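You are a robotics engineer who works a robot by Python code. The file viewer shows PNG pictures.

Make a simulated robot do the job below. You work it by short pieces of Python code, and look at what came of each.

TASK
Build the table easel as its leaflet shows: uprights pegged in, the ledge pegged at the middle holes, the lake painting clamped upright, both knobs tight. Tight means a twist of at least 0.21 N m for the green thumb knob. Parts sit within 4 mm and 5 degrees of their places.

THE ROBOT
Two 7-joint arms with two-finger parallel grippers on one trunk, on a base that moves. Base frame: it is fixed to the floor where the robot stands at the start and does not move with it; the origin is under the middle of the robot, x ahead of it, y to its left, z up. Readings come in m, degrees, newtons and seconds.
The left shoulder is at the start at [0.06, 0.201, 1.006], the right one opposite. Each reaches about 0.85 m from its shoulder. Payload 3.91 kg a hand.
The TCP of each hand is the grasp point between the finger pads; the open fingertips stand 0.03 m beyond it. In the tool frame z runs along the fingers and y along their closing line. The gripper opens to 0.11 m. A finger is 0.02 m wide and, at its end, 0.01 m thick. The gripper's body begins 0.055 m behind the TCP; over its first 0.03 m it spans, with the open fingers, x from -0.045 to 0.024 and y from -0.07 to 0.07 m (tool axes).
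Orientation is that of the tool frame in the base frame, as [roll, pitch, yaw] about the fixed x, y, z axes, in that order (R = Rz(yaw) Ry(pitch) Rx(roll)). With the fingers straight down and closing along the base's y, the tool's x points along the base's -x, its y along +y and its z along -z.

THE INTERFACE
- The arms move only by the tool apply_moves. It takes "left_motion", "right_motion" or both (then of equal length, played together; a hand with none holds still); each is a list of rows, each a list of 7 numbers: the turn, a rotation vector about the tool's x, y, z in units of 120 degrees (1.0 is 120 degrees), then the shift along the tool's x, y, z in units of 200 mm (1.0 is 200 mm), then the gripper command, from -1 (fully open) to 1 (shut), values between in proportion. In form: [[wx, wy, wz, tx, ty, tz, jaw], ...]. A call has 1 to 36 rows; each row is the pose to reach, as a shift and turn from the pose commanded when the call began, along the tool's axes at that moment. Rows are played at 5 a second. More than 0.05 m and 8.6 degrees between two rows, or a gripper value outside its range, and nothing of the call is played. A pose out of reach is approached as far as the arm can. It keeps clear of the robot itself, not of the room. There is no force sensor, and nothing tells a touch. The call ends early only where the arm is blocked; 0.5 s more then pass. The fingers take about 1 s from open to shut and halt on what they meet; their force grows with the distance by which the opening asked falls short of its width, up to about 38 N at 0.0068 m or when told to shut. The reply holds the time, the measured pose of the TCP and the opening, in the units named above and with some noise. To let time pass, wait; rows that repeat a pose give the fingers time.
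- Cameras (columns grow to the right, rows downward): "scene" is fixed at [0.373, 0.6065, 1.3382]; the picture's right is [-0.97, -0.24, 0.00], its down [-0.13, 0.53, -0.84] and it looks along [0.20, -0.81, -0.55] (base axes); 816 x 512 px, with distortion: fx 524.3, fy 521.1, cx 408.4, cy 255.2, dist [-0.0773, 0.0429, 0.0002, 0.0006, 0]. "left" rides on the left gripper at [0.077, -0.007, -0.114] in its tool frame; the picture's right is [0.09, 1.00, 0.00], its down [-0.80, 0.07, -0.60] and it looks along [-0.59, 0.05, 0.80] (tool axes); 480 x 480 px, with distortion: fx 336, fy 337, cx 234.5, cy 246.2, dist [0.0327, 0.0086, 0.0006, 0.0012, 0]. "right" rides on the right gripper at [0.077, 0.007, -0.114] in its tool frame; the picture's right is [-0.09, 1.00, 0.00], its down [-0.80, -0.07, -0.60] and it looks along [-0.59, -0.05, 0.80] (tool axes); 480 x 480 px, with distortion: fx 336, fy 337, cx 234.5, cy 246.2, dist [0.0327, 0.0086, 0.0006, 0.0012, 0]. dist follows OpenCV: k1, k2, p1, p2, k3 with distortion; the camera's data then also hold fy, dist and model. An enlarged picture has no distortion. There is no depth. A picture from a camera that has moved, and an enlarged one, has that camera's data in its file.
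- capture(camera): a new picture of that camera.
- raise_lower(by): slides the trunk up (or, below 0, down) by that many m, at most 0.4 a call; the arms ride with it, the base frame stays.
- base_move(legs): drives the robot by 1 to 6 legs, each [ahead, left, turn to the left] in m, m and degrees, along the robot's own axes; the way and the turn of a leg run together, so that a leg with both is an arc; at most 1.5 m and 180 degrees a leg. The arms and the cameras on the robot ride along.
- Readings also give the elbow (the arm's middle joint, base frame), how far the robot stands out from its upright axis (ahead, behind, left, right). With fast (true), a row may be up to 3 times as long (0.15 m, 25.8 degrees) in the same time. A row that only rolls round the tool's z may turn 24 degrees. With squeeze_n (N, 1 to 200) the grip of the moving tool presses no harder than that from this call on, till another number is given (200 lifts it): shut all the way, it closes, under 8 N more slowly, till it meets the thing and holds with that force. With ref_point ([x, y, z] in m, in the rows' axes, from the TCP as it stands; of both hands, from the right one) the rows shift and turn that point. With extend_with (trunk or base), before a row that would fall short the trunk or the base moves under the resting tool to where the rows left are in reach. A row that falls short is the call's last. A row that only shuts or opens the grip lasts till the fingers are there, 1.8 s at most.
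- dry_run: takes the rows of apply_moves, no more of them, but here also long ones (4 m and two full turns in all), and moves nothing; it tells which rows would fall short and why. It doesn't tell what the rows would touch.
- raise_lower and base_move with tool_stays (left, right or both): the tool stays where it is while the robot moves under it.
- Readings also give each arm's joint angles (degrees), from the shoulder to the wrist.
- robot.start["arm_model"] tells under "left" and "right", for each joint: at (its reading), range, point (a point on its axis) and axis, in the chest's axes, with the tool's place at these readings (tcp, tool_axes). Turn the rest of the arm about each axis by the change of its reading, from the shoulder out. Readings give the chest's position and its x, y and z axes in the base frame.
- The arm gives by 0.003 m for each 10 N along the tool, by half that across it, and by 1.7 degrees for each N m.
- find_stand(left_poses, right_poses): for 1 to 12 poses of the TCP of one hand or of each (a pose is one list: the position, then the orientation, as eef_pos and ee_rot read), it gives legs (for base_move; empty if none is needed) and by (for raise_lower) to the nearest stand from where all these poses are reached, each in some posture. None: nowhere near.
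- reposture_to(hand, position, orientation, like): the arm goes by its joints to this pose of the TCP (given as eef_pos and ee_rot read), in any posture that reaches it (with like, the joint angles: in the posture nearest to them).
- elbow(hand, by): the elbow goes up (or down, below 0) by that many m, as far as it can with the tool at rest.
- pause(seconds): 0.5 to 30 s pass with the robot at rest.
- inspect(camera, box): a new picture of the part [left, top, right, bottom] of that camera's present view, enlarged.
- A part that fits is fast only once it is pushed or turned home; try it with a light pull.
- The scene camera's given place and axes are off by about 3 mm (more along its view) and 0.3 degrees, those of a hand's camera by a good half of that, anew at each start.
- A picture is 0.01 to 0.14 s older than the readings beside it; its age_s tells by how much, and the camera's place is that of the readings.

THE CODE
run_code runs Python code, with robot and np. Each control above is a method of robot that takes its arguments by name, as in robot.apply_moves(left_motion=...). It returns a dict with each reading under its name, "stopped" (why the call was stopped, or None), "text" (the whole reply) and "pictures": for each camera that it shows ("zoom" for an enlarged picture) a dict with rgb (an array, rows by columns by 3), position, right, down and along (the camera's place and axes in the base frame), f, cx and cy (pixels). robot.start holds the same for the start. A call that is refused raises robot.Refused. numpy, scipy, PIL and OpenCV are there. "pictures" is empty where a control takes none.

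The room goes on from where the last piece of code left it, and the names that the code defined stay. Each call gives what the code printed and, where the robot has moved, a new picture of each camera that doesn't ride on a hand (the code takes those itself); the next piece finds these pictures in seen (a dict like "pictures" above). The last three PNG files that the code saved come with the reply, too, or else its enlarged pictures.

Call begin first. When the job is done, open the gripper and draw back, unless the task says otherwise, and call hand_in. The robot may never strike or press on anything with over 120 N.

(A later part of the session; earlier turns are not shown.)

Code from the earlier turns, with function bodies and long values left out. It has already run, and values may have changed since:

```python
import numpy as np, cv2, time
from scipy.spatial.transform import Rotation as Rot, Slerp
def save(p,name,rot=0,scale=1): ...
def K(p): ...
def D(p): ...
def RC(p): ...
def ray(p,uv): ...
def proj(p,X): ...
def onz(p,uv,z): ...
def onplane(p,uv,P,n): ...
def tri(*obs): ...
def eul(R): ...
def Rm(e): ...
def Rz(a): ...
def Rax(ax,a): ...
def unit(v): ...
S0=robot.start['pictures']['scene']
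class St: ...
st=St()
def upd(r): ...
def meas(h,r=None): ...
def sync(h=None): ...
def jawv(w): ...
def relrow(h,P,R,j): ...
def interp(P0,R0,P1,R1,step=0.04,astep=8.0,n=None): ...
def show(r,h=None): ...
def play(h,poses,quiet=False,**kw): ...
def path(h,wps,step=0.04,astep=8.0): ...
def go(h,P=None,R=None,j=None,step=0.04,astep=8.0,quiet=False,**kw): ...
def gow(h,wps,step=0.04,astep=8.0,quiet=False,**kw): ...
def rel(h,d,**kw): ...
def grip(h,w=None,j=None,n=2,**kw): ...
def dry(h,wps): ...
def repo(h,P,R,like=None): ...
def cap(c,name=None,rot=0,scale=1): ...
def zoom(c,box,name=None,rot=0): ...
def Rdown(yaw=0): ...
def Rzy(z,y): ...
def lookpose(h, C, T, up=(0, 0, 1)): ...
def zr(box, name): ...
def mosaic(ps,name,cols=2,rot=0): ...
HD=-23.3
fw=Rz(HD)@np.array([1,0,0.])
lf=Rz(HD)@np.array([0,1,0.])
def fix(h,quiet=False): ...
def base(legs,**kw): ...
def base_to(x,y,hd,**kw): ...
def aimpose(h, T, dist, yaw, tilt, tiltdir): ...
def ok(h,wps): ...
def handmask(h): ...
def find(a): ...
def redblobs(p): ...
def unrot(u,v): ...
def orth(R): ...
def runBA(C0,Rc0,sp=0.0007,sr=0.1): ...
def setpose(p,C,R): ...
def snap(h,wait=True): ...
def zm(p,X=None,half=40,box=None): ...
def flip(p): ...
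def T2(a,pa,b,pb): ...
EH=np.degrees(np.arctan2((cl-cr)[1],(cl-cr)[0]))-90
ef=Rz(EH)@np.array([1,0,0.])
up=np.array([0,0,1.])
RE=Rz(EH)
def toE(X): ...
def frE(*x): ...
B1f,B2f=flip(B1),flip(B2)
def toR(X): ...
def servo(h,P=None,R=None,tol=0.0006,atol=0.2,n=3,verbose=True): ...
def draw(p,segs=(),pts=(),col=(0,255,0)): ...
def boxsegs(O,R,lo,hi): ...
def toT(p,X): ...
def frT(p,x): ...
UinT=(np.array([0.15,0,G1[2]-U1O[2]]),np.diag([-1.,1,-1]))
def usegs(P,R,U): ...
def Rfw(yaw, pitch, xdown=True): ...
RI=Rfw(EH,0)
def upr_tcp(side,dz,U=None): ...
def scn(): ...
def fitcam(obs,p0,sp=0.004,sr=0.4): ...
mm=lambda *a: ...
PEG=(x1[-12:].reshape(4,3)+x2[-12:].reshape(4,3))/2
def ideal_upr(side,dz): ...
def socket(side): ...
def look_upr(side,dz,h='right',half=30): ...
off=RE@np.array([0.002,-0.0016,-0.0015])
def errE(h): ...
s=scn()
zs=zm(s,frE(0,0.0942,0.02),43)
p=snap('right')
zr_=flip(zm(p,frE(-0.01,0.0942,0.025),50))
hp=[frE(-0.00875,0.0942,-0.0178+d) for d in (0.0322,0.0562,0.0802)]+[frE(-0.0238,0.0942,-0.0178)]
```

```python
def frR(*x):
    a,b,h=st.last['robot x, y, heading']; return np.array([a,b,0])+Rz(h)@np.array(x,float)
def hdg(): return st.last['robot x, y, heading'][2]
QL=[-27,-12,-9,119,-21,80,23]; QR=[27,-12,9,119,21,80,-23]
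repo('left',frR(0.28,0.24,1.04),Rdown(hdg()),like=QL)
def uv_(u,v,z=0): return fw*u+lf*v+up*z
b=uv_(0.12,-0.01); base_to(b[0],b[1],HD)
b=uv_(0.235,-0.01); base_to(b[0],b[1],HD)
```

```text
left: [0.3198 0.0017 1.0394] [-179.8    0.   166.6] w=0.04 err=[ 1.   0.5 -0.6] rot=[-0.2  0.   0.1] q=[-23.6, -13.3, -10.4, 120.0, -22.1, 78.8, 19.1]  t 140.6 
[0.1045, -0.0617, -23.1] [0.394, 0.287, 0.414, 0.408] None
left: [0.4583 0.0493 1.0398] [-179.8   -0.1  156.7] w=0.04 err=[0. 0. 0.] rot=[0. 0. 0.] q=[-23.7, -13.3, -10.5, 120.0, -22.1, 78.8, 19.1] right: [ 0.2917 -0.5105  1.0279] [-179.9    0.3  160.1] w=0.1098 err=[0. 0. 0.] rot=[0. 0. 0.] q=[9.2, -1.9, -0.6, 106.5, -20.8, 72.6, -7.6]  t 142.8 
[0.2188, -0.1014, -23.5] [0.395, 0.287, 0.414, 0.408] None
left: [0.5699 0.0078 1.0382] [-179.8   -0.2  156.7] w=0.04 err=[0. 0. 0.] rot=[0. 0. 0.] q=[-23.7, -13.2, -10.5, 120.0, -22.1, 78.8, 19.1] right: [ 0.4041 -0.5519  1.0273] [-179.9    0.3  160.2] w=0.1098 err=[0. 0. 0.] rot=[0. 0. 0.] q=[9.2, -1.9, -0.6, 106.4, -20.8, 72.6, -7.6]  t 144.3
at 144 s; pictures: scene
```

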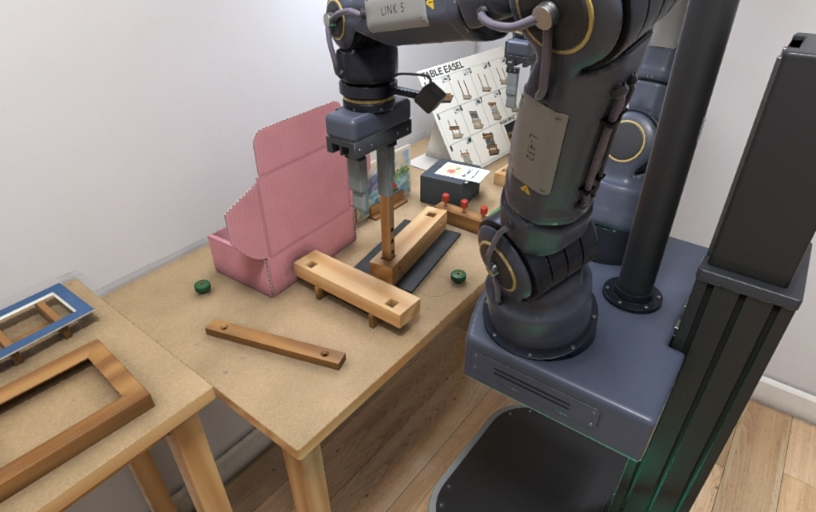

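```python
T=np.array([0.745,-0.57,0.76])
P,R=aimpose('right',T,0.37,HD,24,HD); print(P,ok('right',[(P,R)]))
go('right',P,R)
U=snap('right'); Uf=flip(U); Ua=flip(zm(U,[0.72,-0.64,0.757],60)); Ub=flip(zm(U,[0.81,-0.43,0.757],60))
mosaic([Ua,Ub,Uf],'m.png')
```

```text
[ 0.6857 -0.5521  0.9931] (True, 'every row is in reach')
right: [ 0.6847 -0.551   0.9923] [-179.9    6.3  156.8] w=0.1098 err=[-1.   1.1 -0.8] rot=[-0.1 -0.   0.1] q=[-3.2, 40.7, 3.2, 62.1, -23.5, 73.9, 10.3]  t 146.5
at 147 s; pictures: scene, m.png
```

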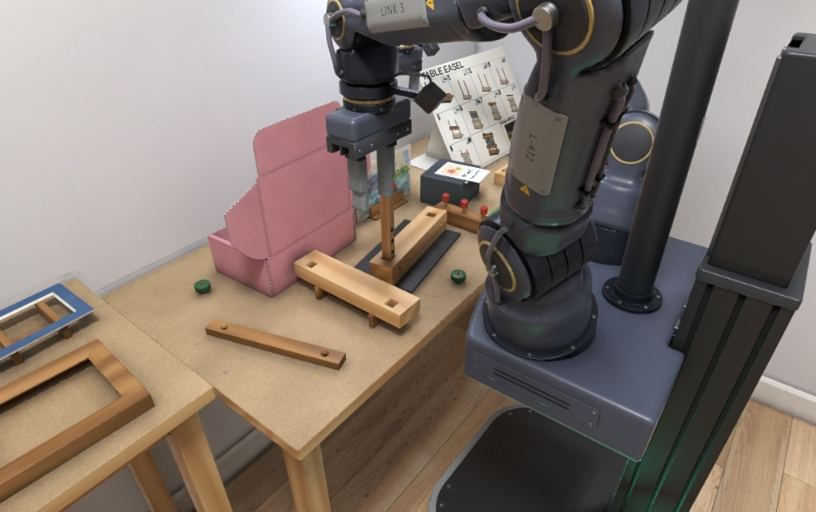

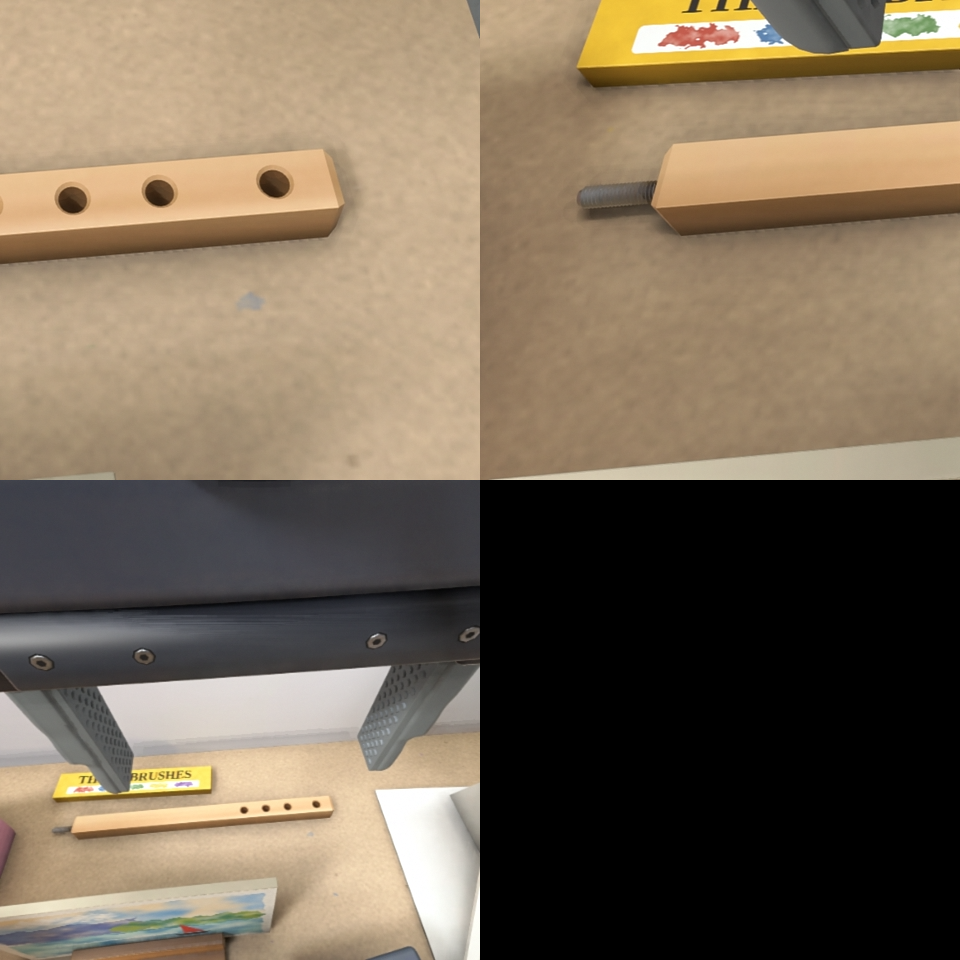

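```python
zU=0.7575
g0=onz(Ua,(276,183),zU); g1=onz(Ua,(160,191),zU); g2=onz(Ua,(73,198),zU)
t1=onz(Ub,(194,144),zU); t2=onz(Ub,(177,206),zU); tc=(t1+t2)/2
ax2=unit(tc-g0); a2=np.degrees(np.arctan2(ax2[1],ax2[0])); print(g0,a2,[(x-g0)@ax2 for x in (g1,g2,tc)],np.linalg.norm(t1-t2))
R2u=Rz(a2)
def toU(X): return np.round((np.array(X)-g0)@R2u*1000)
print('yellow',toU(onz(Uf,(55,322),0.74)),toU(onz(Uf,(212,313),0.74)))
pc=tri((Uf,(277,403)),(S0,(410.5,146))); print('painting top right',pc,toU(pc[0]))
print('painting top left',toU(onz(Uf,(0,427),pc[0][2])),toU(onz(Uf,(277,399),pc[0][2])))
print('wall',toU(onz(Uf,(240,265),0.74)),'leaflet foot',toU(onz(Uf,(377,310),0.74)),'pink',toU(onz(Uf,(14,355),0.74)))
for al in (0.11,0.13,0.15):
    G=g0+ax2*al; G[2]=0.773; print(al,G,ok('right',[(G+[0,0,0.17],Rdown(a2)),(G,Rdown(a2))]))
```

```text
[ 0.7285 -0.658   0.7575] 66.02492641739963 [np.float64(0.03196645690048925), np.float64(0.05584707781538037), np.float64(0.25842730796903407)] 0.017117534740591214
yellow [296. -38. -17.] [115. -33. -17.]
painting top right (array([ 0.6522, -0.5538,  0.8755]), array([0.0032, 0.0032])) [ 64. 112. 118.]
painting top left [227. 107. 118.] [ 66. 107. 118.]
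wall [  77. -101.  -17.] leaflet foot [-80. -20. -17.] pink [327.  -2. -17.]
0.11 [ 0.7732 -0.5575  0.773 ] (True, 'every row is in reach')
0.13 [ 0.7813 -0.5392  0.773 ] (True, 'every row is in reach')
0.15 [ 0.7894 -0.5209  0.773 ] (True, 'every row is in reach')
at 147 s; pictures: scene
```

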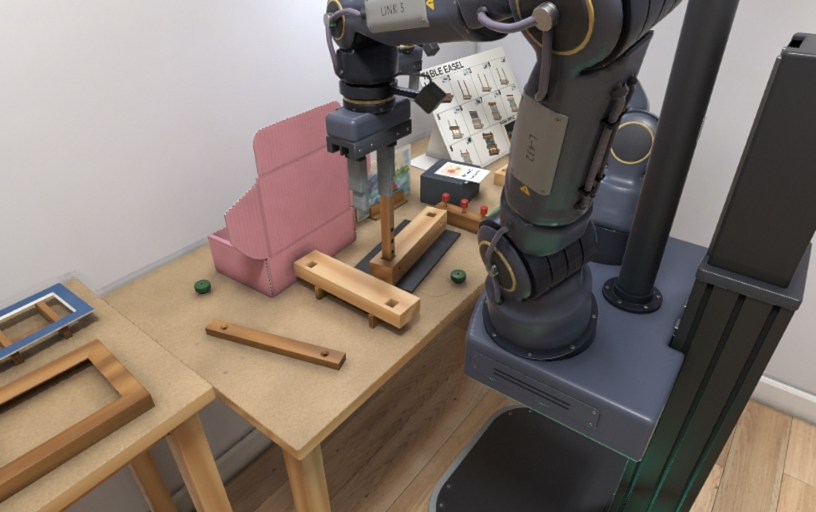

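```python
G2=g0+ax2*0.15; G2[2]=0.773; RG2=Rdown(a2)
sync('right')
go('right',(0.72,-0.52,0.99),RG2,j=jawv(0.030))
go('right',G2+[0,0,0.17],RG2); go('right',G2+[0,0,0.045],RG2,step=0.025)
p=snap('right'); print(p['tcp'][0]-st.cmd['right'][0])
U2O=g0-[0,0,0.00875]
save(draw(flip(p),boxsegs(U2O,R2u,(-0.0154,-0.00875,-0.00875),(0.259,0.00875,0.00875))),'l.png',scale=1.6)
```

```text
right: [ 0.7189 -0.5218  0.9889] [ 179.7    0.  -114. ] w=0.0301 err=[-1.1 -1.8 -1.1] rot=[ 0.1  0.3 -0. ] q=[-1.3, 51.8, 17.5, 46.5, -33.1, 88.5, -74.0]  t 150.0 
right: [ 0.7878 -0.5228  0.945 ] [ 179.7   -0.1 -114. ] w=0.0301 err=[-1.6 -1.9  2. ] rot=[ 0.   0.3 -0. ] q=[-6.9, 74.4, 15.4, 10.3, -34.8, 98.7, -82.3]  t 152.0 
right: [ 0.788  -0.5218  0.819 ] [ 179.7    0.  -114.1] w=0.0301 err=[-1.4 -0.9  1. ] rot=[ 0.1  0.3 -0.1] q=[-1.1, 77.0, 14.3, 27.6, -34.4, 80.0, -77.3]  t 153.5 
[-0.0014 -0.0012  0.0012]
at 154 s; pictures: scene, l.png
```

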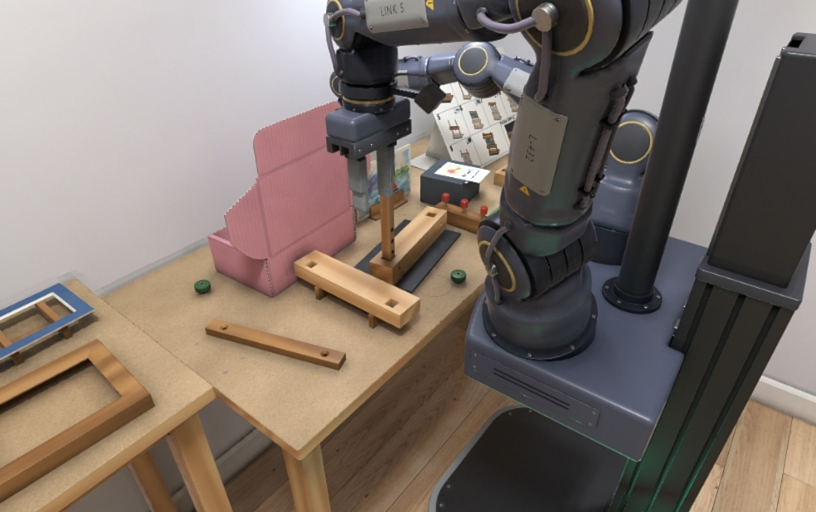

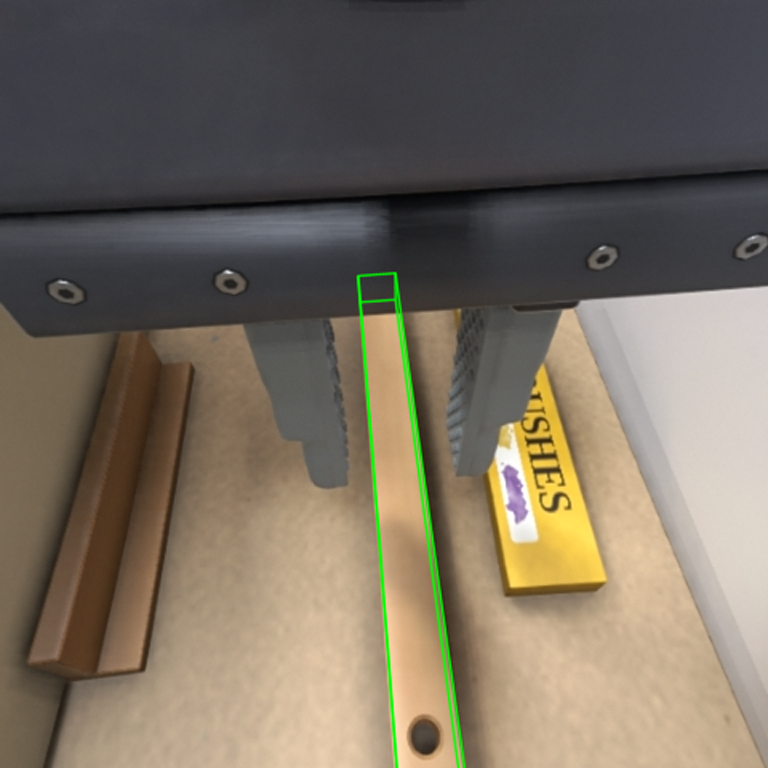

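```python
o2=np.array([0.001,0.001,-0.0005])
go('right',G2+o2+[0,0,0.015],step=0.015); go('right',G2+o2,step=0.008)
print(st.last['right_elbow'])
grip('right',j=1,n=3,squeeze_n=40)
pg2=snap('right'); print(pg2['tcp'][0]-G2)
go('right',G2+o2+[0,0,0.03],step=0.01)
go('right',G2+o2+[0,0,0.10],step=0.02)
p=snap('right')
mosaic([draw(flip(pg2),usegs(*pg2['tcp'],UinT)),draw(flip(p),usegs(*p['tcp'],UinT))],'m.png')
```

```text
right: [ 0.7884 -0.522   0.7871] [ 179.8    0.  -114.1] w=0.0301 err=[-2.  -2.1 -0.4] rot=[ 0.1  0.2 -0.1] q=[-0.3, 79.7, 13.9, 27.2, -34.5, 77.3, -77.3]  t 155.1 
right: [ 0.7884 -0.52    0.7735] [ 179.7    0.  -114.1] w=0.0301 err=[-2.  -0.1  1. ] rot=[ 0.1  0.3 -0.1] q=[0.0, 81.0, 13.6, 27.2, -34.6, 76.0, -77.3]  t 156.0 
[0.4901, -0.4616, 1.0569]
right: [ 0.7882 -0.5203  0.7753] [ 179.5    0.1 -114. ] w=0.017 err=[-2.2 -0.4  2.8] rot=[ 0.3  0.4 -0. ] q=[0.0, 81.0, 13.6, 27.2, -34.6, 76.1, -77.2]  t 157.2 
[-0.0012  0.0003  0.0012]
right: [ 0.7898 -0.5217  0.8036] [ 179.5    0.1 -114. ] w=0.017 err=[-0.6 -1.8  1.1] rot=[ 0.3  0.4 -0. ] q=[-0.1, 78.9, 17.3, 27.0, -37.6, 79.1, -76.7]  t 158.8 
right: [ 0.7888 -0.52    0.8727] [ 179.5    0.1 -113.9] w=0.017 err=[-1.6 -0.1  0.2] rot=[0.3 0.4 0.1] q=[-2.7, 74.5, 17.3, 23.7, -36.4, 86.7, -77.9]  t 160.0
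at 160 s; pictures: scene, m.png
```

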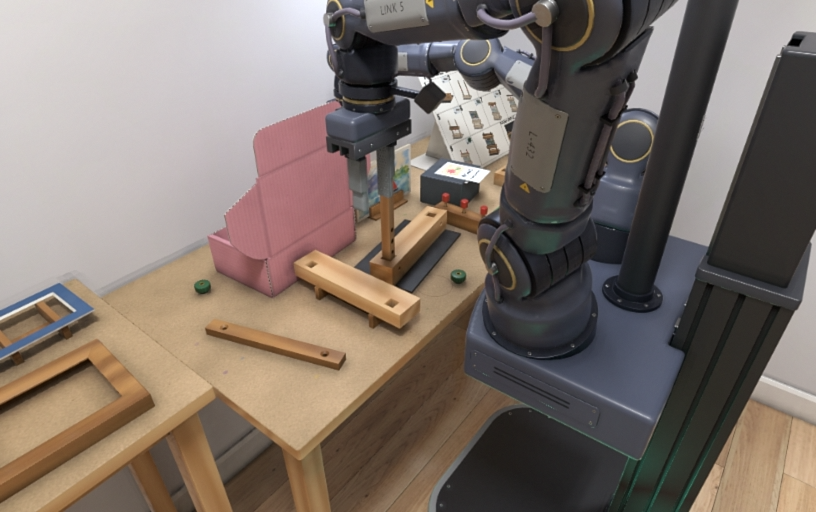

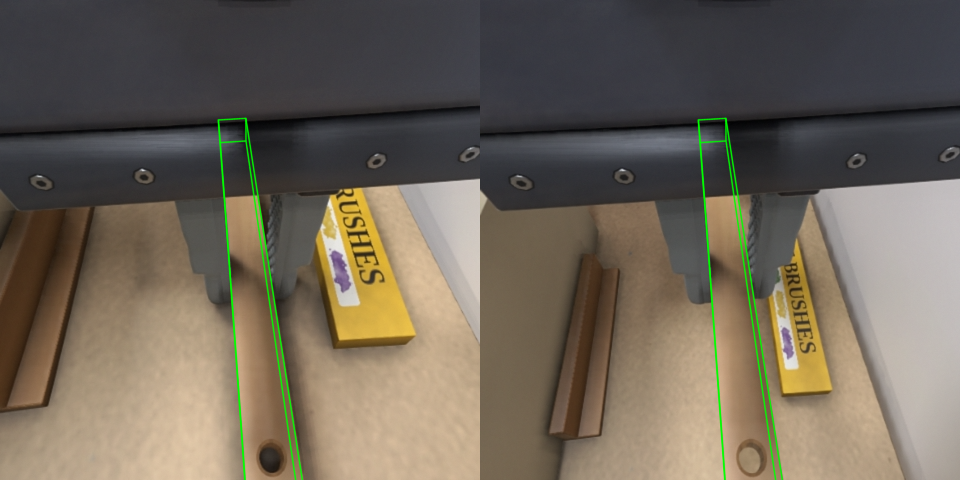

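```python
def lift(by,**kw):
    r=upd(robot.raise_lower(by=by,**kw)); sync(); print(r['trunk travel left (down, up)'],r['stopped']); show(r); return r
print(tri((B2f,(252,300)),(S0,(354,240))), onplane(S0,(369,143),(0.735,-0.325,0.8),fw), onplane(S0,(338,102),(0.735,-0.325,0.8),fw))
go('right',G2+[0,0,0.16]-lf*0.03-fw*0.02,step=0.02)
lift(0.13)
go('right',st.cmd['right'][0]-fw*0.24+[0,0,0.02],step=0.03)
base_to(0.06,-0.10,HD)
```

```text
(array([ 0.7159, -0.3082,  0.7449]), array([0.0008, 0.0008])) [ 0.7027 -0.4     0.9352] [ 0.736  -0.3227  1.0438]
right: [ 0.7579 -0.5437  0.9346] [ 179.5    0.1 -114. ] w=0.017 err=[-1.3 -3.1  1.6] rot=[ 0.3  0.4 -0. ] q=[-0.6, 64.1, 17.5, 32.4, -35.3, 88.7, -78.3]  t 161.7 
[-0.581, 0.009] None
left: [0.5697 0.0074 1.1692] [-179.8   -0.1  156.8] w=0.04 err=[0. 0. 0.] rot=[0. 0. 0.] q=[-23.5, -13.4, -10.3, 120.0, -22.1, 78.8, 19.1] right: [ 0.7589 -0.5435  1.0643] [ 179.5    0.1 -113.9] w=0.017 err=[0. 0. 0.] rot=[0. 0. 0.] q=[-0.7, 64.2, 18.1, 31.7, -35.9, 89.4, -78.3]  t 163.8 
right: [ 0.5356 -0.4473  1.0821] [ 179.8   -0.1 -114. ] w=0.017 err=[-2.9  1.3 -2.2] rot=[-0.3 -0.2 -0.1] q=[6.5, 21.4, 20.6, 104.5, -30.2, 63.8, -60.6]  t 166.1 
[0.0622, -0.1068, -23.5] [0.485, 0.287, 0.414, 0.395] None
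left: [0.4131 0.0084 1.1677] [-179.8    0.   156.6] w=0.04 err=[0. 0. 0.] rot=[0. 0. 0.] q=[-23.5, -13.3, -10.3, 119.9, -22.1, 78.9, 19.0] right: [ 0.3775 -0.4465  1.0824] [ 179.9   -0.1 -114.1] w=0.017 err=[0. 0. 0.] rot=[0. 0. 0.] q=[6.5, 21.4, 20.6, 104.5, -30.2, 63.7, -60.6]  t 167.9
at 168 s; pictures: scene
```

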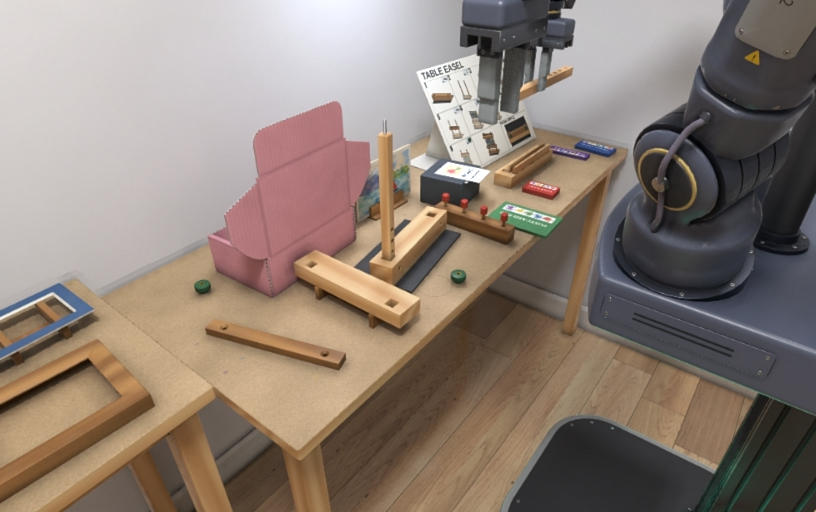

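```python
base_to(-0.04,-0.14,EH)
go('right',(0.40,-0.45,1.16),Rdown(EH))
lift(-0.13)
wps=[((0.47,-0.42,1.03),Rfw(EH,45)),((0.50,-0.37,1.03),RI)]
print(ok('right',wps+[(upr_tcp(-1,0.06),RI),(upr_tcp(-1,0),RI)]))
gow('right',wps,astep=6)
go('right',upr_tcp(-1,0.075),RI,step=0.02)
print(st.last['right_elbow'],st.last['left_elbow'])
```

```text
[-0.0422, -0.1346, -13.2] [0.486, 0.287, 0.414, 0.395] None
left: [0.2851 0.0363 1.1678] [-179.8    0.   166.8] w=0.04 err=[0. 0. 0.] rot=[0. 0. 0.] q=[-23.5, -13.3, -10.3, 119.9, -22.1, 78.9, 19.0] right: [ 0.3314 -0.4169  1.0817] [ 179.8    0.  -103.9] w=0.017 err=[0. 0. 0.] rot=[0. 0. 0.] q=[6.5, 21.5, 20.6, 104.5, -30.3, 63.8, -60.6]  t 169.8 
right: [ 0.3996 -0.4514  1.1607] [-180.     0.1  166.4] w=0.017 err=[-0.4 -1.4  0.7] rot=[-0.  -0.1 -0.1] q=[-6.2, 25.9, 5.2, 80.2, -22.4, 78.6, 16.7]  t 172.7 
[-0.45, 0.14] None
left: [0.2858 0.0359 1.0395] [-179.8    0.   166.8] w=0.04 err=[0. 0. 0.] rot=[0. 0. 0.] q=[-23.1, -13.2, -10.0, 120.1, -22.0, 78.6, 19.0] right: [ 0.3993 -0.4516  1.0293] [-180.     0.1  166.5] w=0.017 err=[0. 0. 0.] rot=[0. 0. 0.] q=[-5.8, 26.0, 5.7, 80.3, -22.7, 78.5, 16.7]  t 174.8 
(True, 'every row is in reach')
right: [ 0.5005 -0.369   1.0317] [-163.4   89.7 -177. ] w=0.017 err=[0.5 1.  1.7] rot=[-0.   0.3 -0.1] q=[-21.2, 36.3, -3.8, 118.8, -159.6, 65.6, 153.6]  t 178.6 
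right: [ 0.5403 -0.3602  0.9994] [51.1 89.8 37.5] w=0.017 err=[ 1.2  1.5 -0.9] rot=[ 0.1 -0.2 -0.1] q=[-19.7, 45.4, -3.3, 110.5, -160.7, 66.6, 154.6]  t 179.7 
[0.1866, -0.4037, 1.2576] [0.0265, 0.1992, 1.3049]
at 180 s; pictures: scene
```

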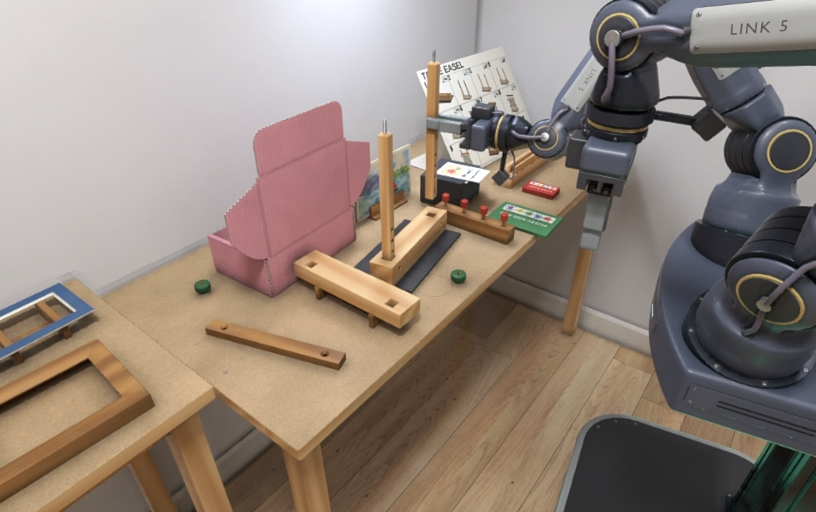

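```python
P,R=lookpose('left',frE(-0.25,0.16,0.14),frE(0,-0.094,0.01),up=(0,0,-1)); print(P,toE(P),eul(R),ok('left',[(P,R)]))
go('left',P,R,j=-1)
go('right',upr_tcp(-1,0.042),RI,step=0.01)
zs,zr_,zt=look_upr(-1,0.042,h='left')
```

```text
[ 0.4559 -0.1759  0.9242] [-0.1487  0.0671  0.131 ] [180.      52.2151 121.0573] (True, 'every row is in reach')
left: [ 0.4552 -0.1751  0.9241] [179.8  52.  120.9] w=0.1099 err=[-0.7  0.8 -0.1] rot=[0.2 0.  0. ] q=[27.2, 32.3, 38.7, 121.1, 21.7, -3.7, -73.8]  t 181.9 
right: [ 0.5387 -0.361   0.9688] [48.7 89.7 35. ] w=0.017 err=[-0.4  0.7  1.5] rot=[ 0.2 -0.2 -0.2] q=[-19.2, 49.6, -4.5, 110.4, -162.4, 70.2, 157.4]  t 183.2
at 184 s; pictures: scene, m.png
```

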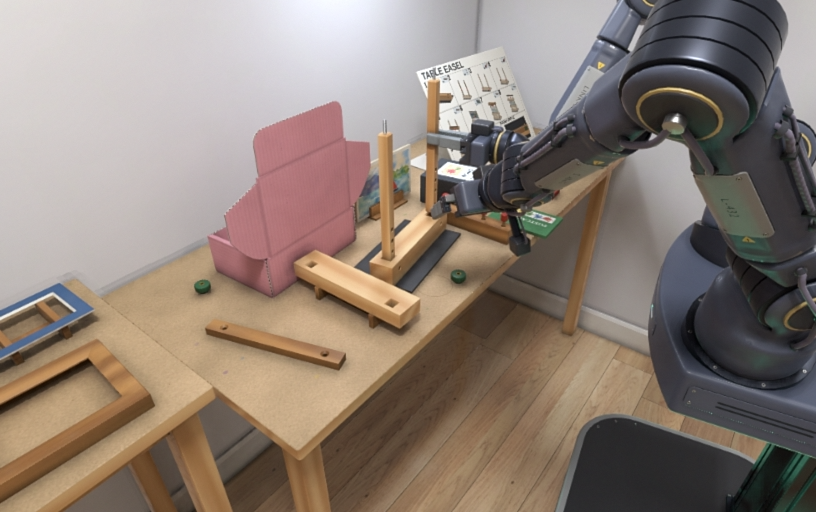

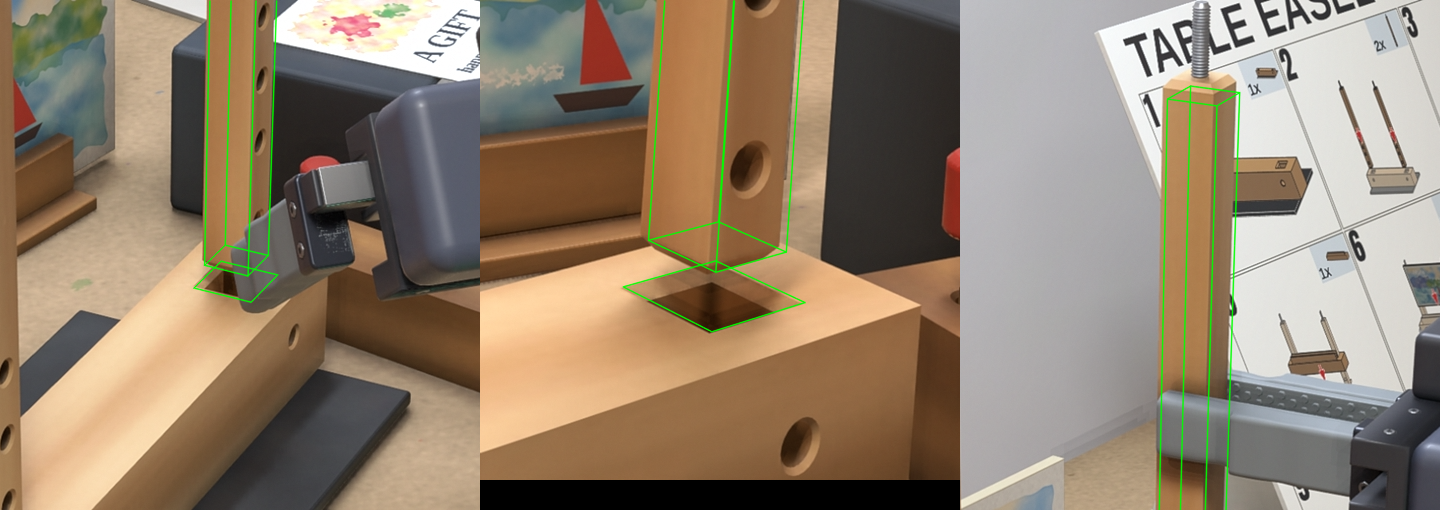

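```python
off=RE@np.array([0.0005,-0.0016,-0.0015])
for dz in (0.037,0.028,0.018,0.008,0.002,-0.001):
    go('right',upr_tcp(-1,dz)+off,RI,step=0.004,quiet=True); e=errE('right'); print(dz,e,st.last['right_grip_width'],st.last['right_joint angles'])
    if e[0][2]>3.5: break
zs,zr_,zt=look_upr(-1,0.0,h='left')
```

```text
0.037 (array([2.5, 2.7, 1.3]), array([ 0. ,  0. , -0.2])) 0.017 [-18.8, 50.6, -4.6, 110.2, -162.9, 70.8, 157.9]
0.028 (array([1.6, 2.5, 0.8]), array([ 0.1,  0.4, -0. ])) 0.017 [-18.3, 51.7, -4.5, 109.8, -163.2, 71.1, 158.2]
0.018 (array([0.3, 1. , 2.4]), array([ 0. ,  0.2, -0.2])) 0.017 [-17.9, 53.2, -4.5, 109.6, -163.8, 72.4, 158.7]
0.008 (array([1.8, 2.4, 2.7]), array([ 0. ,  0.4, -0.1])) 0.017 [-19.4, 55.0, -7.1, 109.0, -163.6, 72.7, 161.1]
0.002 (array([0.4, 2.2, 0.4]), array([-0. ,  0.3, -0.1])) 0.017 [-20.1, 56.2, -8.3, 108.9, -163.7, 73.5, 162.4]
-0.001 (array([2. , 0.9, 2.9]), array([-0. ,  0.3, -0.1])) 0.017 [-20.0, 56.5, -8.3, 108.7, -163.7, 73.5, 162.4]
at 190 s; pictures: scene, m.png
```

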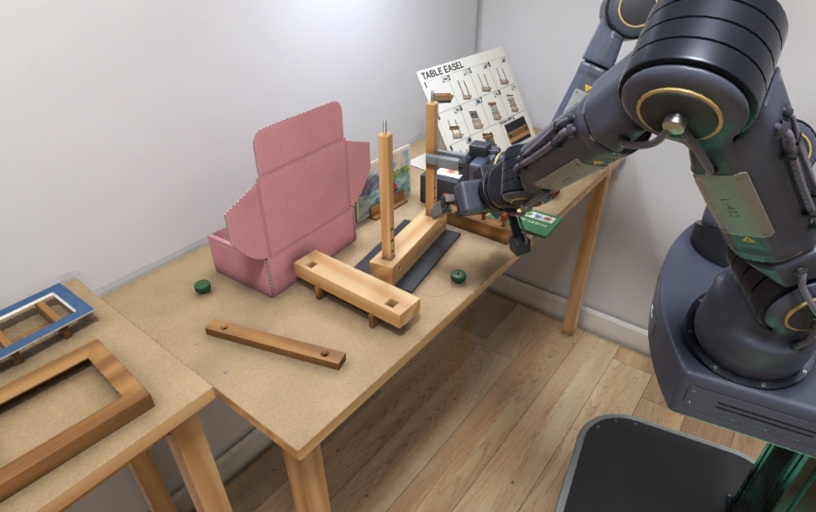

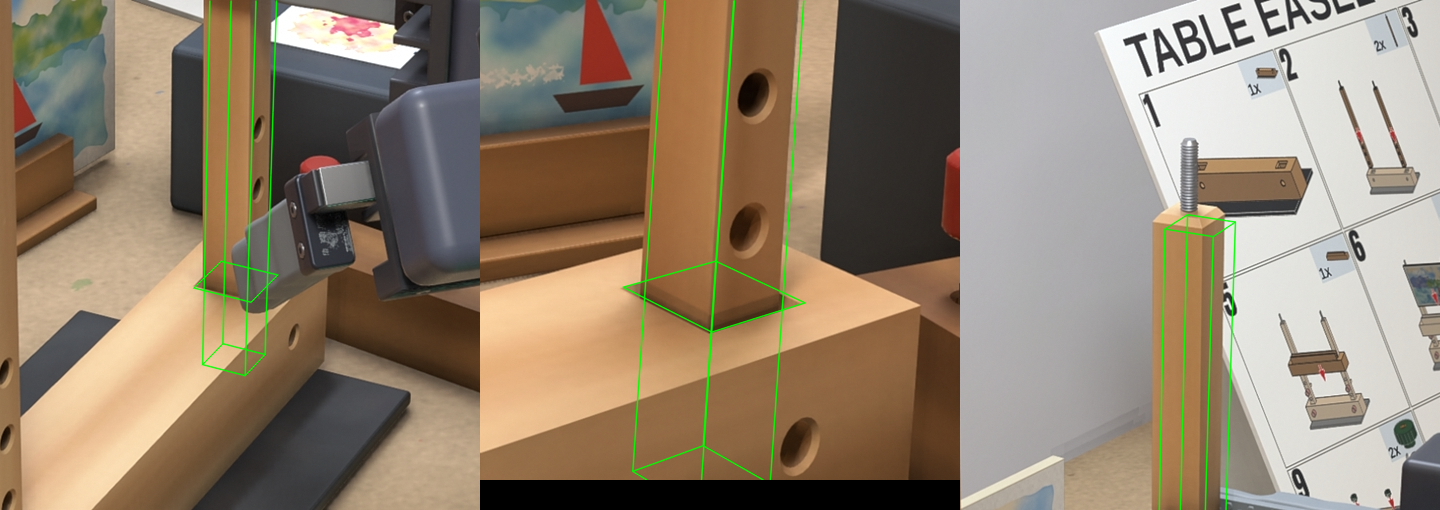

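```python
grip('right',w=0.04,n=3)
rel('right',-ef*0.05+up*0.02,step=0.02)
rel('right',-ef*0.02+up*0.06,step=0.02)
p=snap('left'); zr_=flip(zm(p,frE(-0.01,-0.0942,0.025),55))
hp=[frE(-0.00875,-0.0942,-0.0178+d) for d in (0.0322,0.0562,0.0802)]+[frE(-0.0238,-0.0942,-0.0178)]
mosaic([draw(zr_,pts=hp),flip(p)],'m.png')
```

```text
right: [ 0.5406 -0.3618  0.9243] [63.9 89.9 50.3] w=0.0401 err=[1.4 1.5 1.5] rot=[ 0.1 -0.1 -0.1] q=[-19.9, 56.8, -8.2, 108.6, -163.9, 74.1, 162.6]  t 191.2 
right: [ 0.492  -0.3499  0.9442] [79.3 89.8 65.6] w=0.0401 err=[1.5 1.8 1.4] rot=[ 0.2 -0.1 -0.2] q=[-22.8, 51.7, -7.4, 119.3, -161.3, 79.6, 162.7]  t 192.3 
right: [ 0.4726 -0.3456  1.0043] [96.1 89.9 82.5] w=0.0401 err=[1.5 1.4 1.5] rot=[ 0.1 -0.  -0.1] q=[-25.8, 40.2, -5.5, 124.0, -157.3, 74.1, 157.3]  t 193.5
at 194 s; pictures: scene, m.png
```

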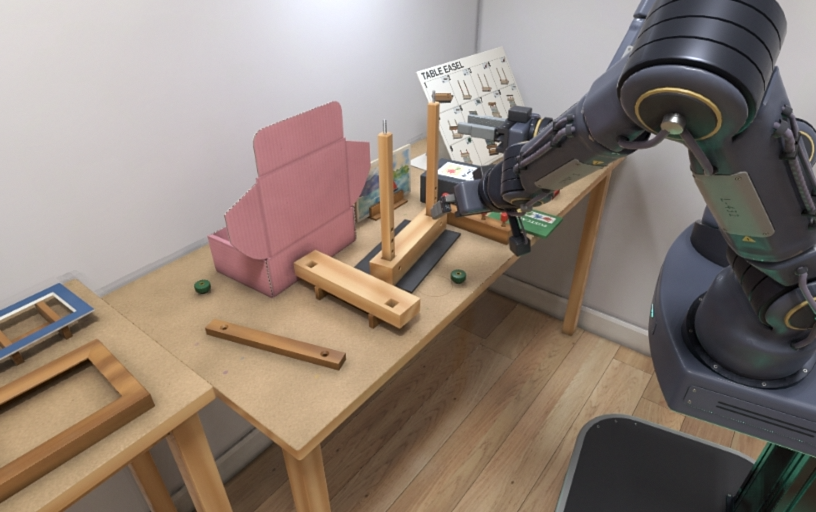

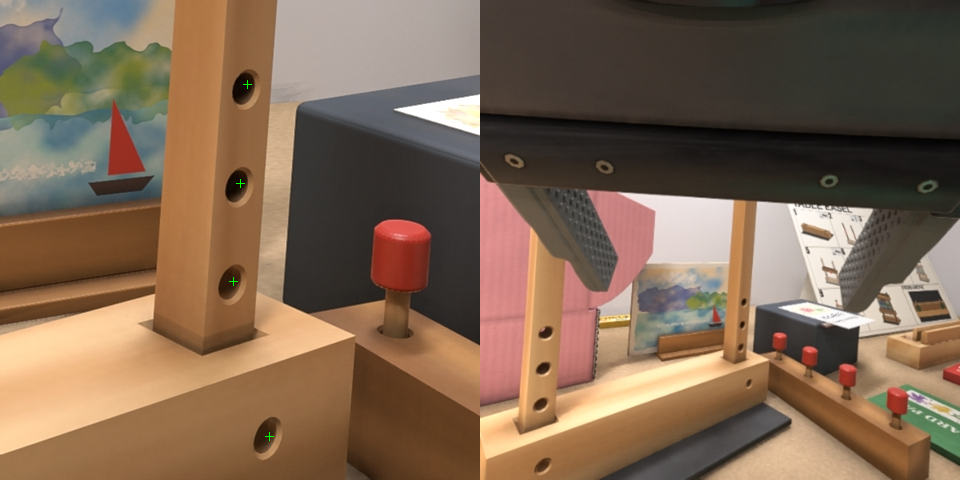

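```python
PZ=[flip(zm(p,X-[0,0,0.008],40)) for X in PEG]
def cyl(C,a,r,t0,t1,n=24):
    a=unit(a); u=unit(np.cross(a,[0.3,0.5,0.81])); v=np.cross(a,u); out=[]
    for t in (t0,t1):
        c=[C+a*t+r*(u*np.cos(k*2*np.pi/n)+v*np.sin(k*2*np.pi/n)) for k in range(n)]; out+=[(c[i],c[(i+1)%n]) for i in range(n)]
    return out
mosaic([draw(z_,cyl(X,up,0.0075,-0.008,0.008)) for z_,X in zip(PZ,PEG)],'m.png')
print(PEG,[toE(X) for X in PEG])
```

```text
[[ 0.5453 -0.4447  0.802 ]
 [ 0.4996 -0.4246  0.8028]
 [ 0.4542 -0.4046  0.8024]
 [ 0.4087 -0.3846  0.8022]] [array([ 0.001 , -0.1735,  0.0089]), array([-0.0482, -0.1646,  0.0096]), array([-0.0969, -0.1558,  0.0093]), array([-0.1458, -0.1469,  0.009 ])]
at 194 s; pictures: m.png
```

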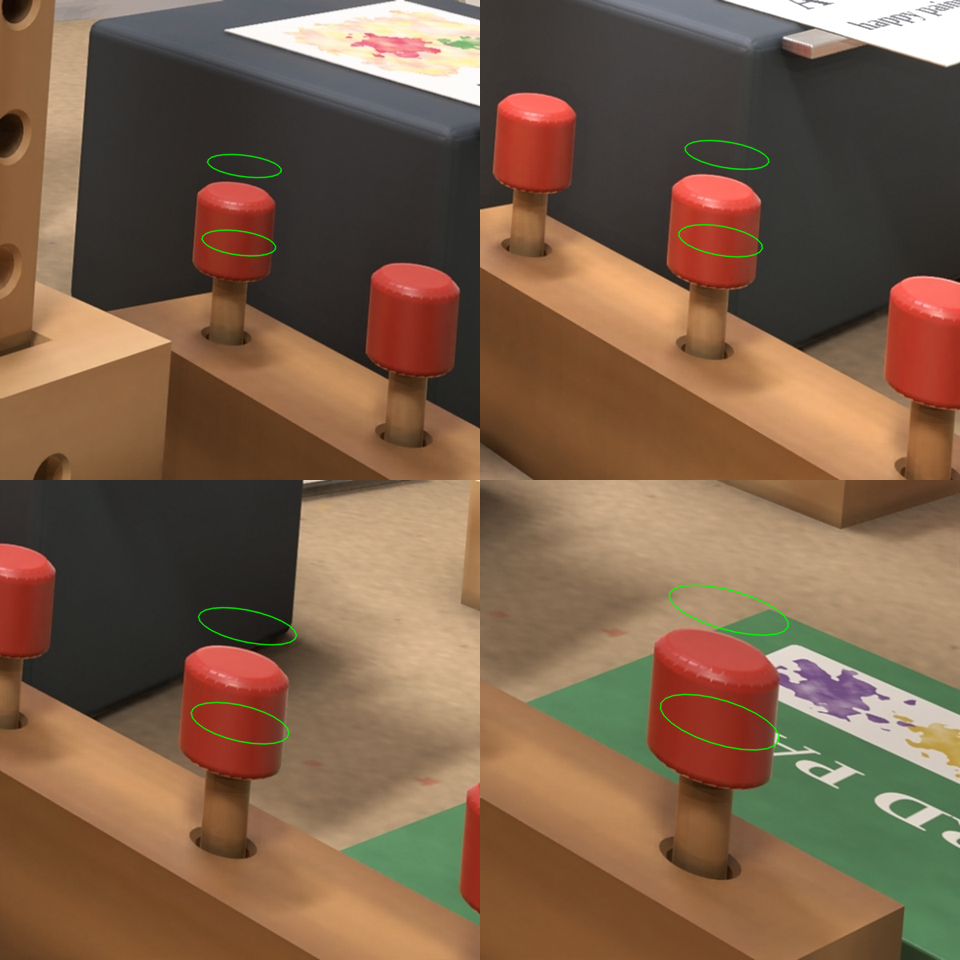

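```python
PL=p; PZ1=PZ
gow('right',[((0.40,-0.50,1.05),None),((0.30,-0.55,1.05),Rfw(EH,60))],astep=7)
repo('right',(0.28,-0.52,1.02),Rdown(HD),like=QR)
P,R=aimpose('right',PEG.mean(0),0.30,HD+25,42,HD+25); print(P,toE(P))
go('right',P,R,j=-1)
p=snap('right'); PR=p
PZ2=[flip(zm(p,X-[0,0,0.01],40)) for X in PEG]
mosaic(PZ2,'m.png'); save(flip(p),'r.png',scale=1.6)
```

```text
right: [ 0.4512 -0.3922  1.0202] [131.5  89.8 117.7] w=0.0401 err=[151.2 157.8 -29.8] rot=[-14.  -58.2  -0.4] q=[-34.9, 34.7, -24.2, 128.8, -163.9, 68.4, 168.0]  t 195.0 
right: [ 0.2801 -0.52    1.0194] [180.    0.  156.4] w=0.0401 err=[ 0.1  0.  -0.6] rot=[ 0.  -0.  -0.3] q=[-10.4, 7.6, -14.7, 100.4, -19.0, 71.7, 12.0]  t 199.6 
[ 0.3935 -0.4241  0.953 ] [-0.1514 -0.1889  0.1598]
right: [ 0.3937 -0.4244  0.9529] [ 180.    24.  -178.3] w=0.11 err=[ 0.2 -0.3 -0.1] rot=[-0.   0.3  0. ] q=[-17.4, 18.5, -11.7, 109.9, -22.0, 31.8, 4.5]  t 201.1
at 202 s; pictures: scene, m.png, r.png
```

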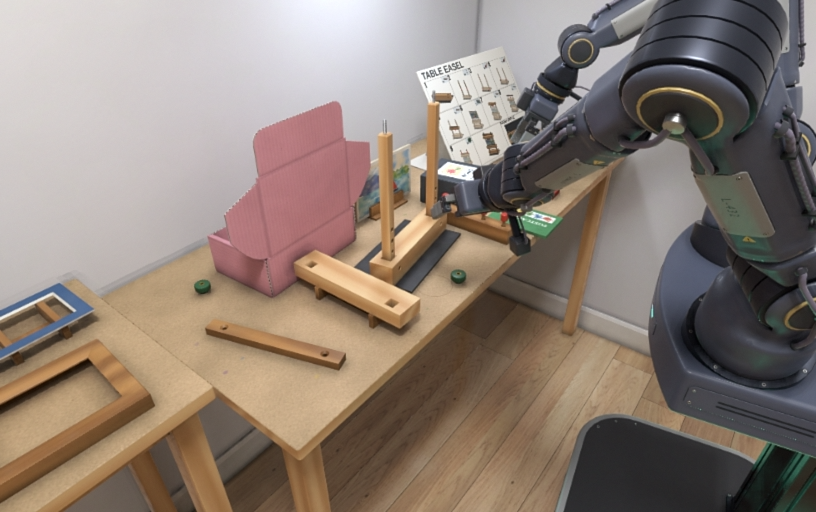

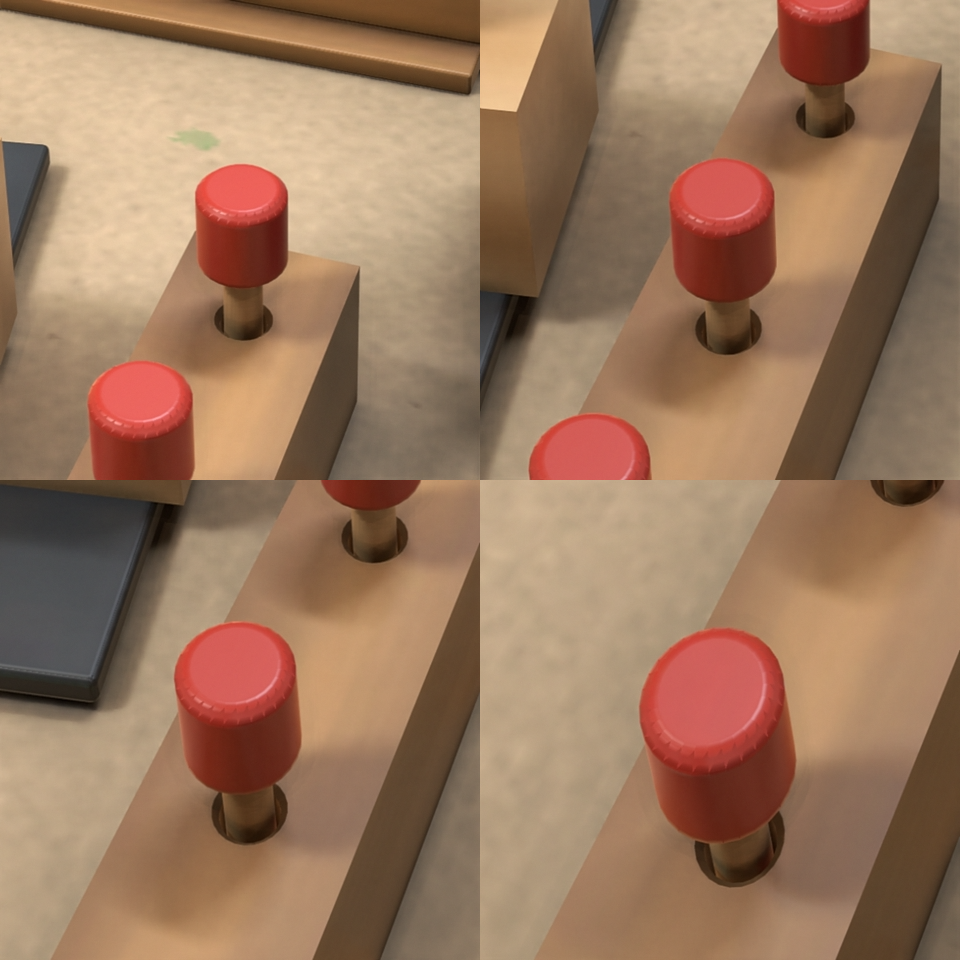

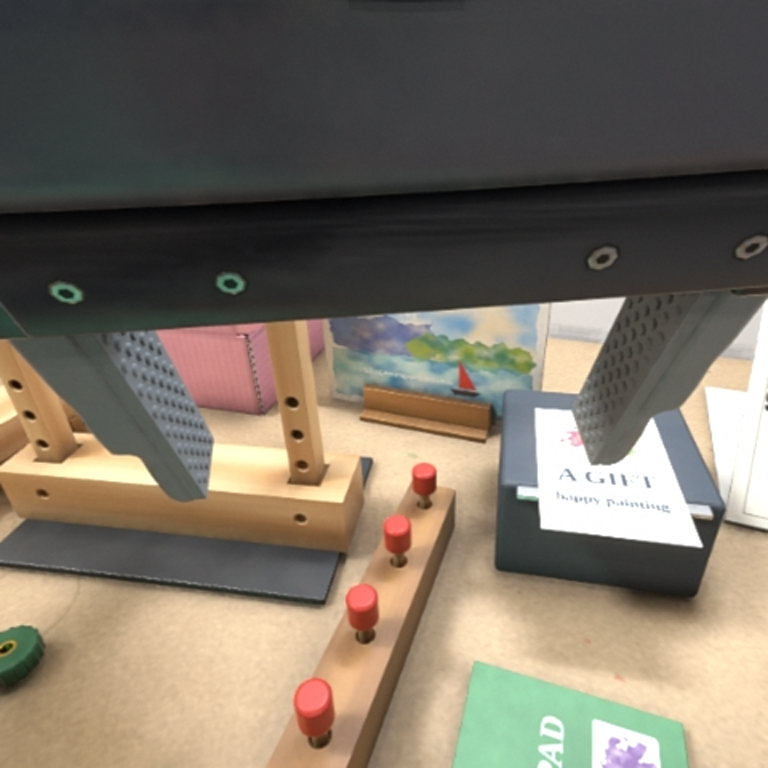

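```python
class Short(Exception): pass
def play(h,poses,quiet=False,lim=0.010,**kw):
    r=None
    for i in range(0,len(poses),36):
        ch=poses[i:i+36]
        rows=[relrow(h,P,R,j) for P,R,j in ch]
        r=upd(robot.apply_moves(**{h+'_motion':rows},**kw))
        st.jaw[h]=ch[-1][2]; st.cmd[h]=(np.array(ch[-1][0],float),ch[-1][1])
        P,R=meas(h); bad=np.linalg.norm(P-st.cmd[h][0])>lim or np.degrees(Rot.from_matrix(R@st.cmd[h][1].T).magnitude())>4
        extra=[l for l in r['text'].split('\n') if 'short' in l or 'block' in l]
        if r['stopped'] or bad or extra:
            show(r,h); print(r['text']); sync(h); raise Short(str(r['stopped']))
    if not quiet: show(r,h)
    return r
tops=[T2(a,pa,b,pb) for a,b,pa,pb in zip(PZ1,PZ2,[(236,191),(236,186),(236,180),(236,168)],[(241.5,188),(242,188.5),(236,184),(232,213)])]
hols=[T2(a,pa,b,pb) for a,b,pa,pb in zip(PZ1,PZ2,[(226,335),(225,348),(223,362),(220,377)],[(243.5,321),(248.5,330),(249.5,334),(260,366)])]
for t,h in zip(tops,hols): print(t,h,np.round((t[0]-h[0])*1000,1))
d=np.linalg.norm(tops[2][0]-PZ2[2]['position']); print('head dia',122/PZ2[2]['f']*((tops[2][0]-PZ2[2]['position'])@PZ2[2]['along']),'shaft',50/PZ2[2]['f']*((hols[2][0]-PZ2[2]['position'])@PZ2[2]['along']))
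n=unit((tops[2][0]-PZ1[2]['position'])*[1,1,0]); print('head bottom',onplane(PZ1[2],(228,296),tops[2][0]-n*0.007,n))
PLf=flip(PL); PRf=flip(PR)
print('gift',[ (np.round(toE(X)*1000),X[2]) for X in [T2(PZ1[0],(452,130),PRf,(502/1.6,496/1.6))[0],T2(PZ1[0],(94,25),PRf,(506/1.6,392/1.6))[0]]])
```

```text
(array([ 0.5463, -0.4452,  0.8036]), np.float64(0.0007929813574235612)) (array([ 0.5462, -0.4451,  0.7736]), np.float64(0.0008244546917130868)) [ 0.1 -0.  30. ]
(array([ 0.5007, -0.4251,  0.8037]), np.float64(0.0007125522563678837)) (array([ 0.5005, -0.425 ,  0.7735]), np.float64(0.0006772503314610164)) [ 0.2 -0.1 30.2]
(array([ 0.455 , -0.4051,  0.8037]), np.float64(0.0007221934688110176)) (array([ 0.4547, -0.4049,  0.7736]), np.float64(0.0008526060076620945)) [ 0.3 -0.2 30.1]
(array([ 0.4092, -0.385 ,  0.8037]), np.float64(0.0007562151250473851)) (array([ 0.4089, -0.3849,  0.7737]), np.float64(0.0008997119802386039)) [ 0.3 -0.1 30. ]
head dia 0.0158731046332291 shaft 0.006863256860354901
head bottom [ 0.4539 -0.3982  0.788 ]
gift [(array([ -20., -222.,   18.]), np.float64(0.8115649687891915)), (array([  89., -225.,   19.]), np.float64(0.8117572112910922))]
at 202 s; pictures: none, as the robot has not moved
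```

```python
PT_=[(t[0]+h[0])/2*[1,1,0]+[0,0,0.7947] for t,h in zip(tops,hols)]
sync('left'); go('left',frR(0.32,0.30,1.0),Rdown(EH))
HC=np.array([0,0,0.020])
def pegpick_pose(i,yaw):
    R=Rfw(yaw,50); return PT_[i]-R@HC,R
def hover_peg(i,yaw):
    P,R=pegpick_pose(i,yaw)
    go('right',P+[0,0,0.07]-R[:,2]*0.02,R,j=jawv(0.030))
    go('right',P-R[:,2]*0.03,R,step=0.02)
    p=snap('right'); print('tcp err',np.round((p['tcp'][0]-st.cmd['right'][0])*1000,1))
    z=flip(zm(p,PT_[i],70)); 
    save(draw(draw(z,cyl(PT_[i],up,0.008,-0.009,0.009)),cyl(frT(p,[0,0,0.05]),up,0.008,-0.009,0.009),col=(0,255,255)),'z.png',scale=1.5); return p,z
sync('right'); p,z=hover_peg(3,EH)
```

```text
left: [0.3382 0.0851 0.9989] [-179.6    0.1  166.5] w=0.1099 err=[ 0.3  0.7 -1.1] rot=[-0.4 -0.  -0. ] q=[-19.6, -6.0, -23.9, 116.9, -23.8, 68.6, 4.3]  t 204.4 
right: [ 0.3834 -0.3778  0.8949] [-179.8   40.3  166.5] w=0.0304 err=[-0.7  1.2 -0.4] rot=[-0.2 -0.3 -0.1] q=[-63.9, 43.9, -60.3, 127.4, -37.6, -10.6, 56.2]  t 205.6 
right: [ 0.3779 -0.3779  0.8323] [-179.5   40.3  166.6] w=0.0304 err=[ 0.1 -0.4 -0.7] rot=[-0.4 -0.2 -0.2] q=[-59.5, 59.4, -58.6, 129.4, -28.3, -25.7, 55.3]  t 206.8 
tcp err [ 0.2 -0.1 -1. ]
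at 207 s; pictures: scene, z.png
```

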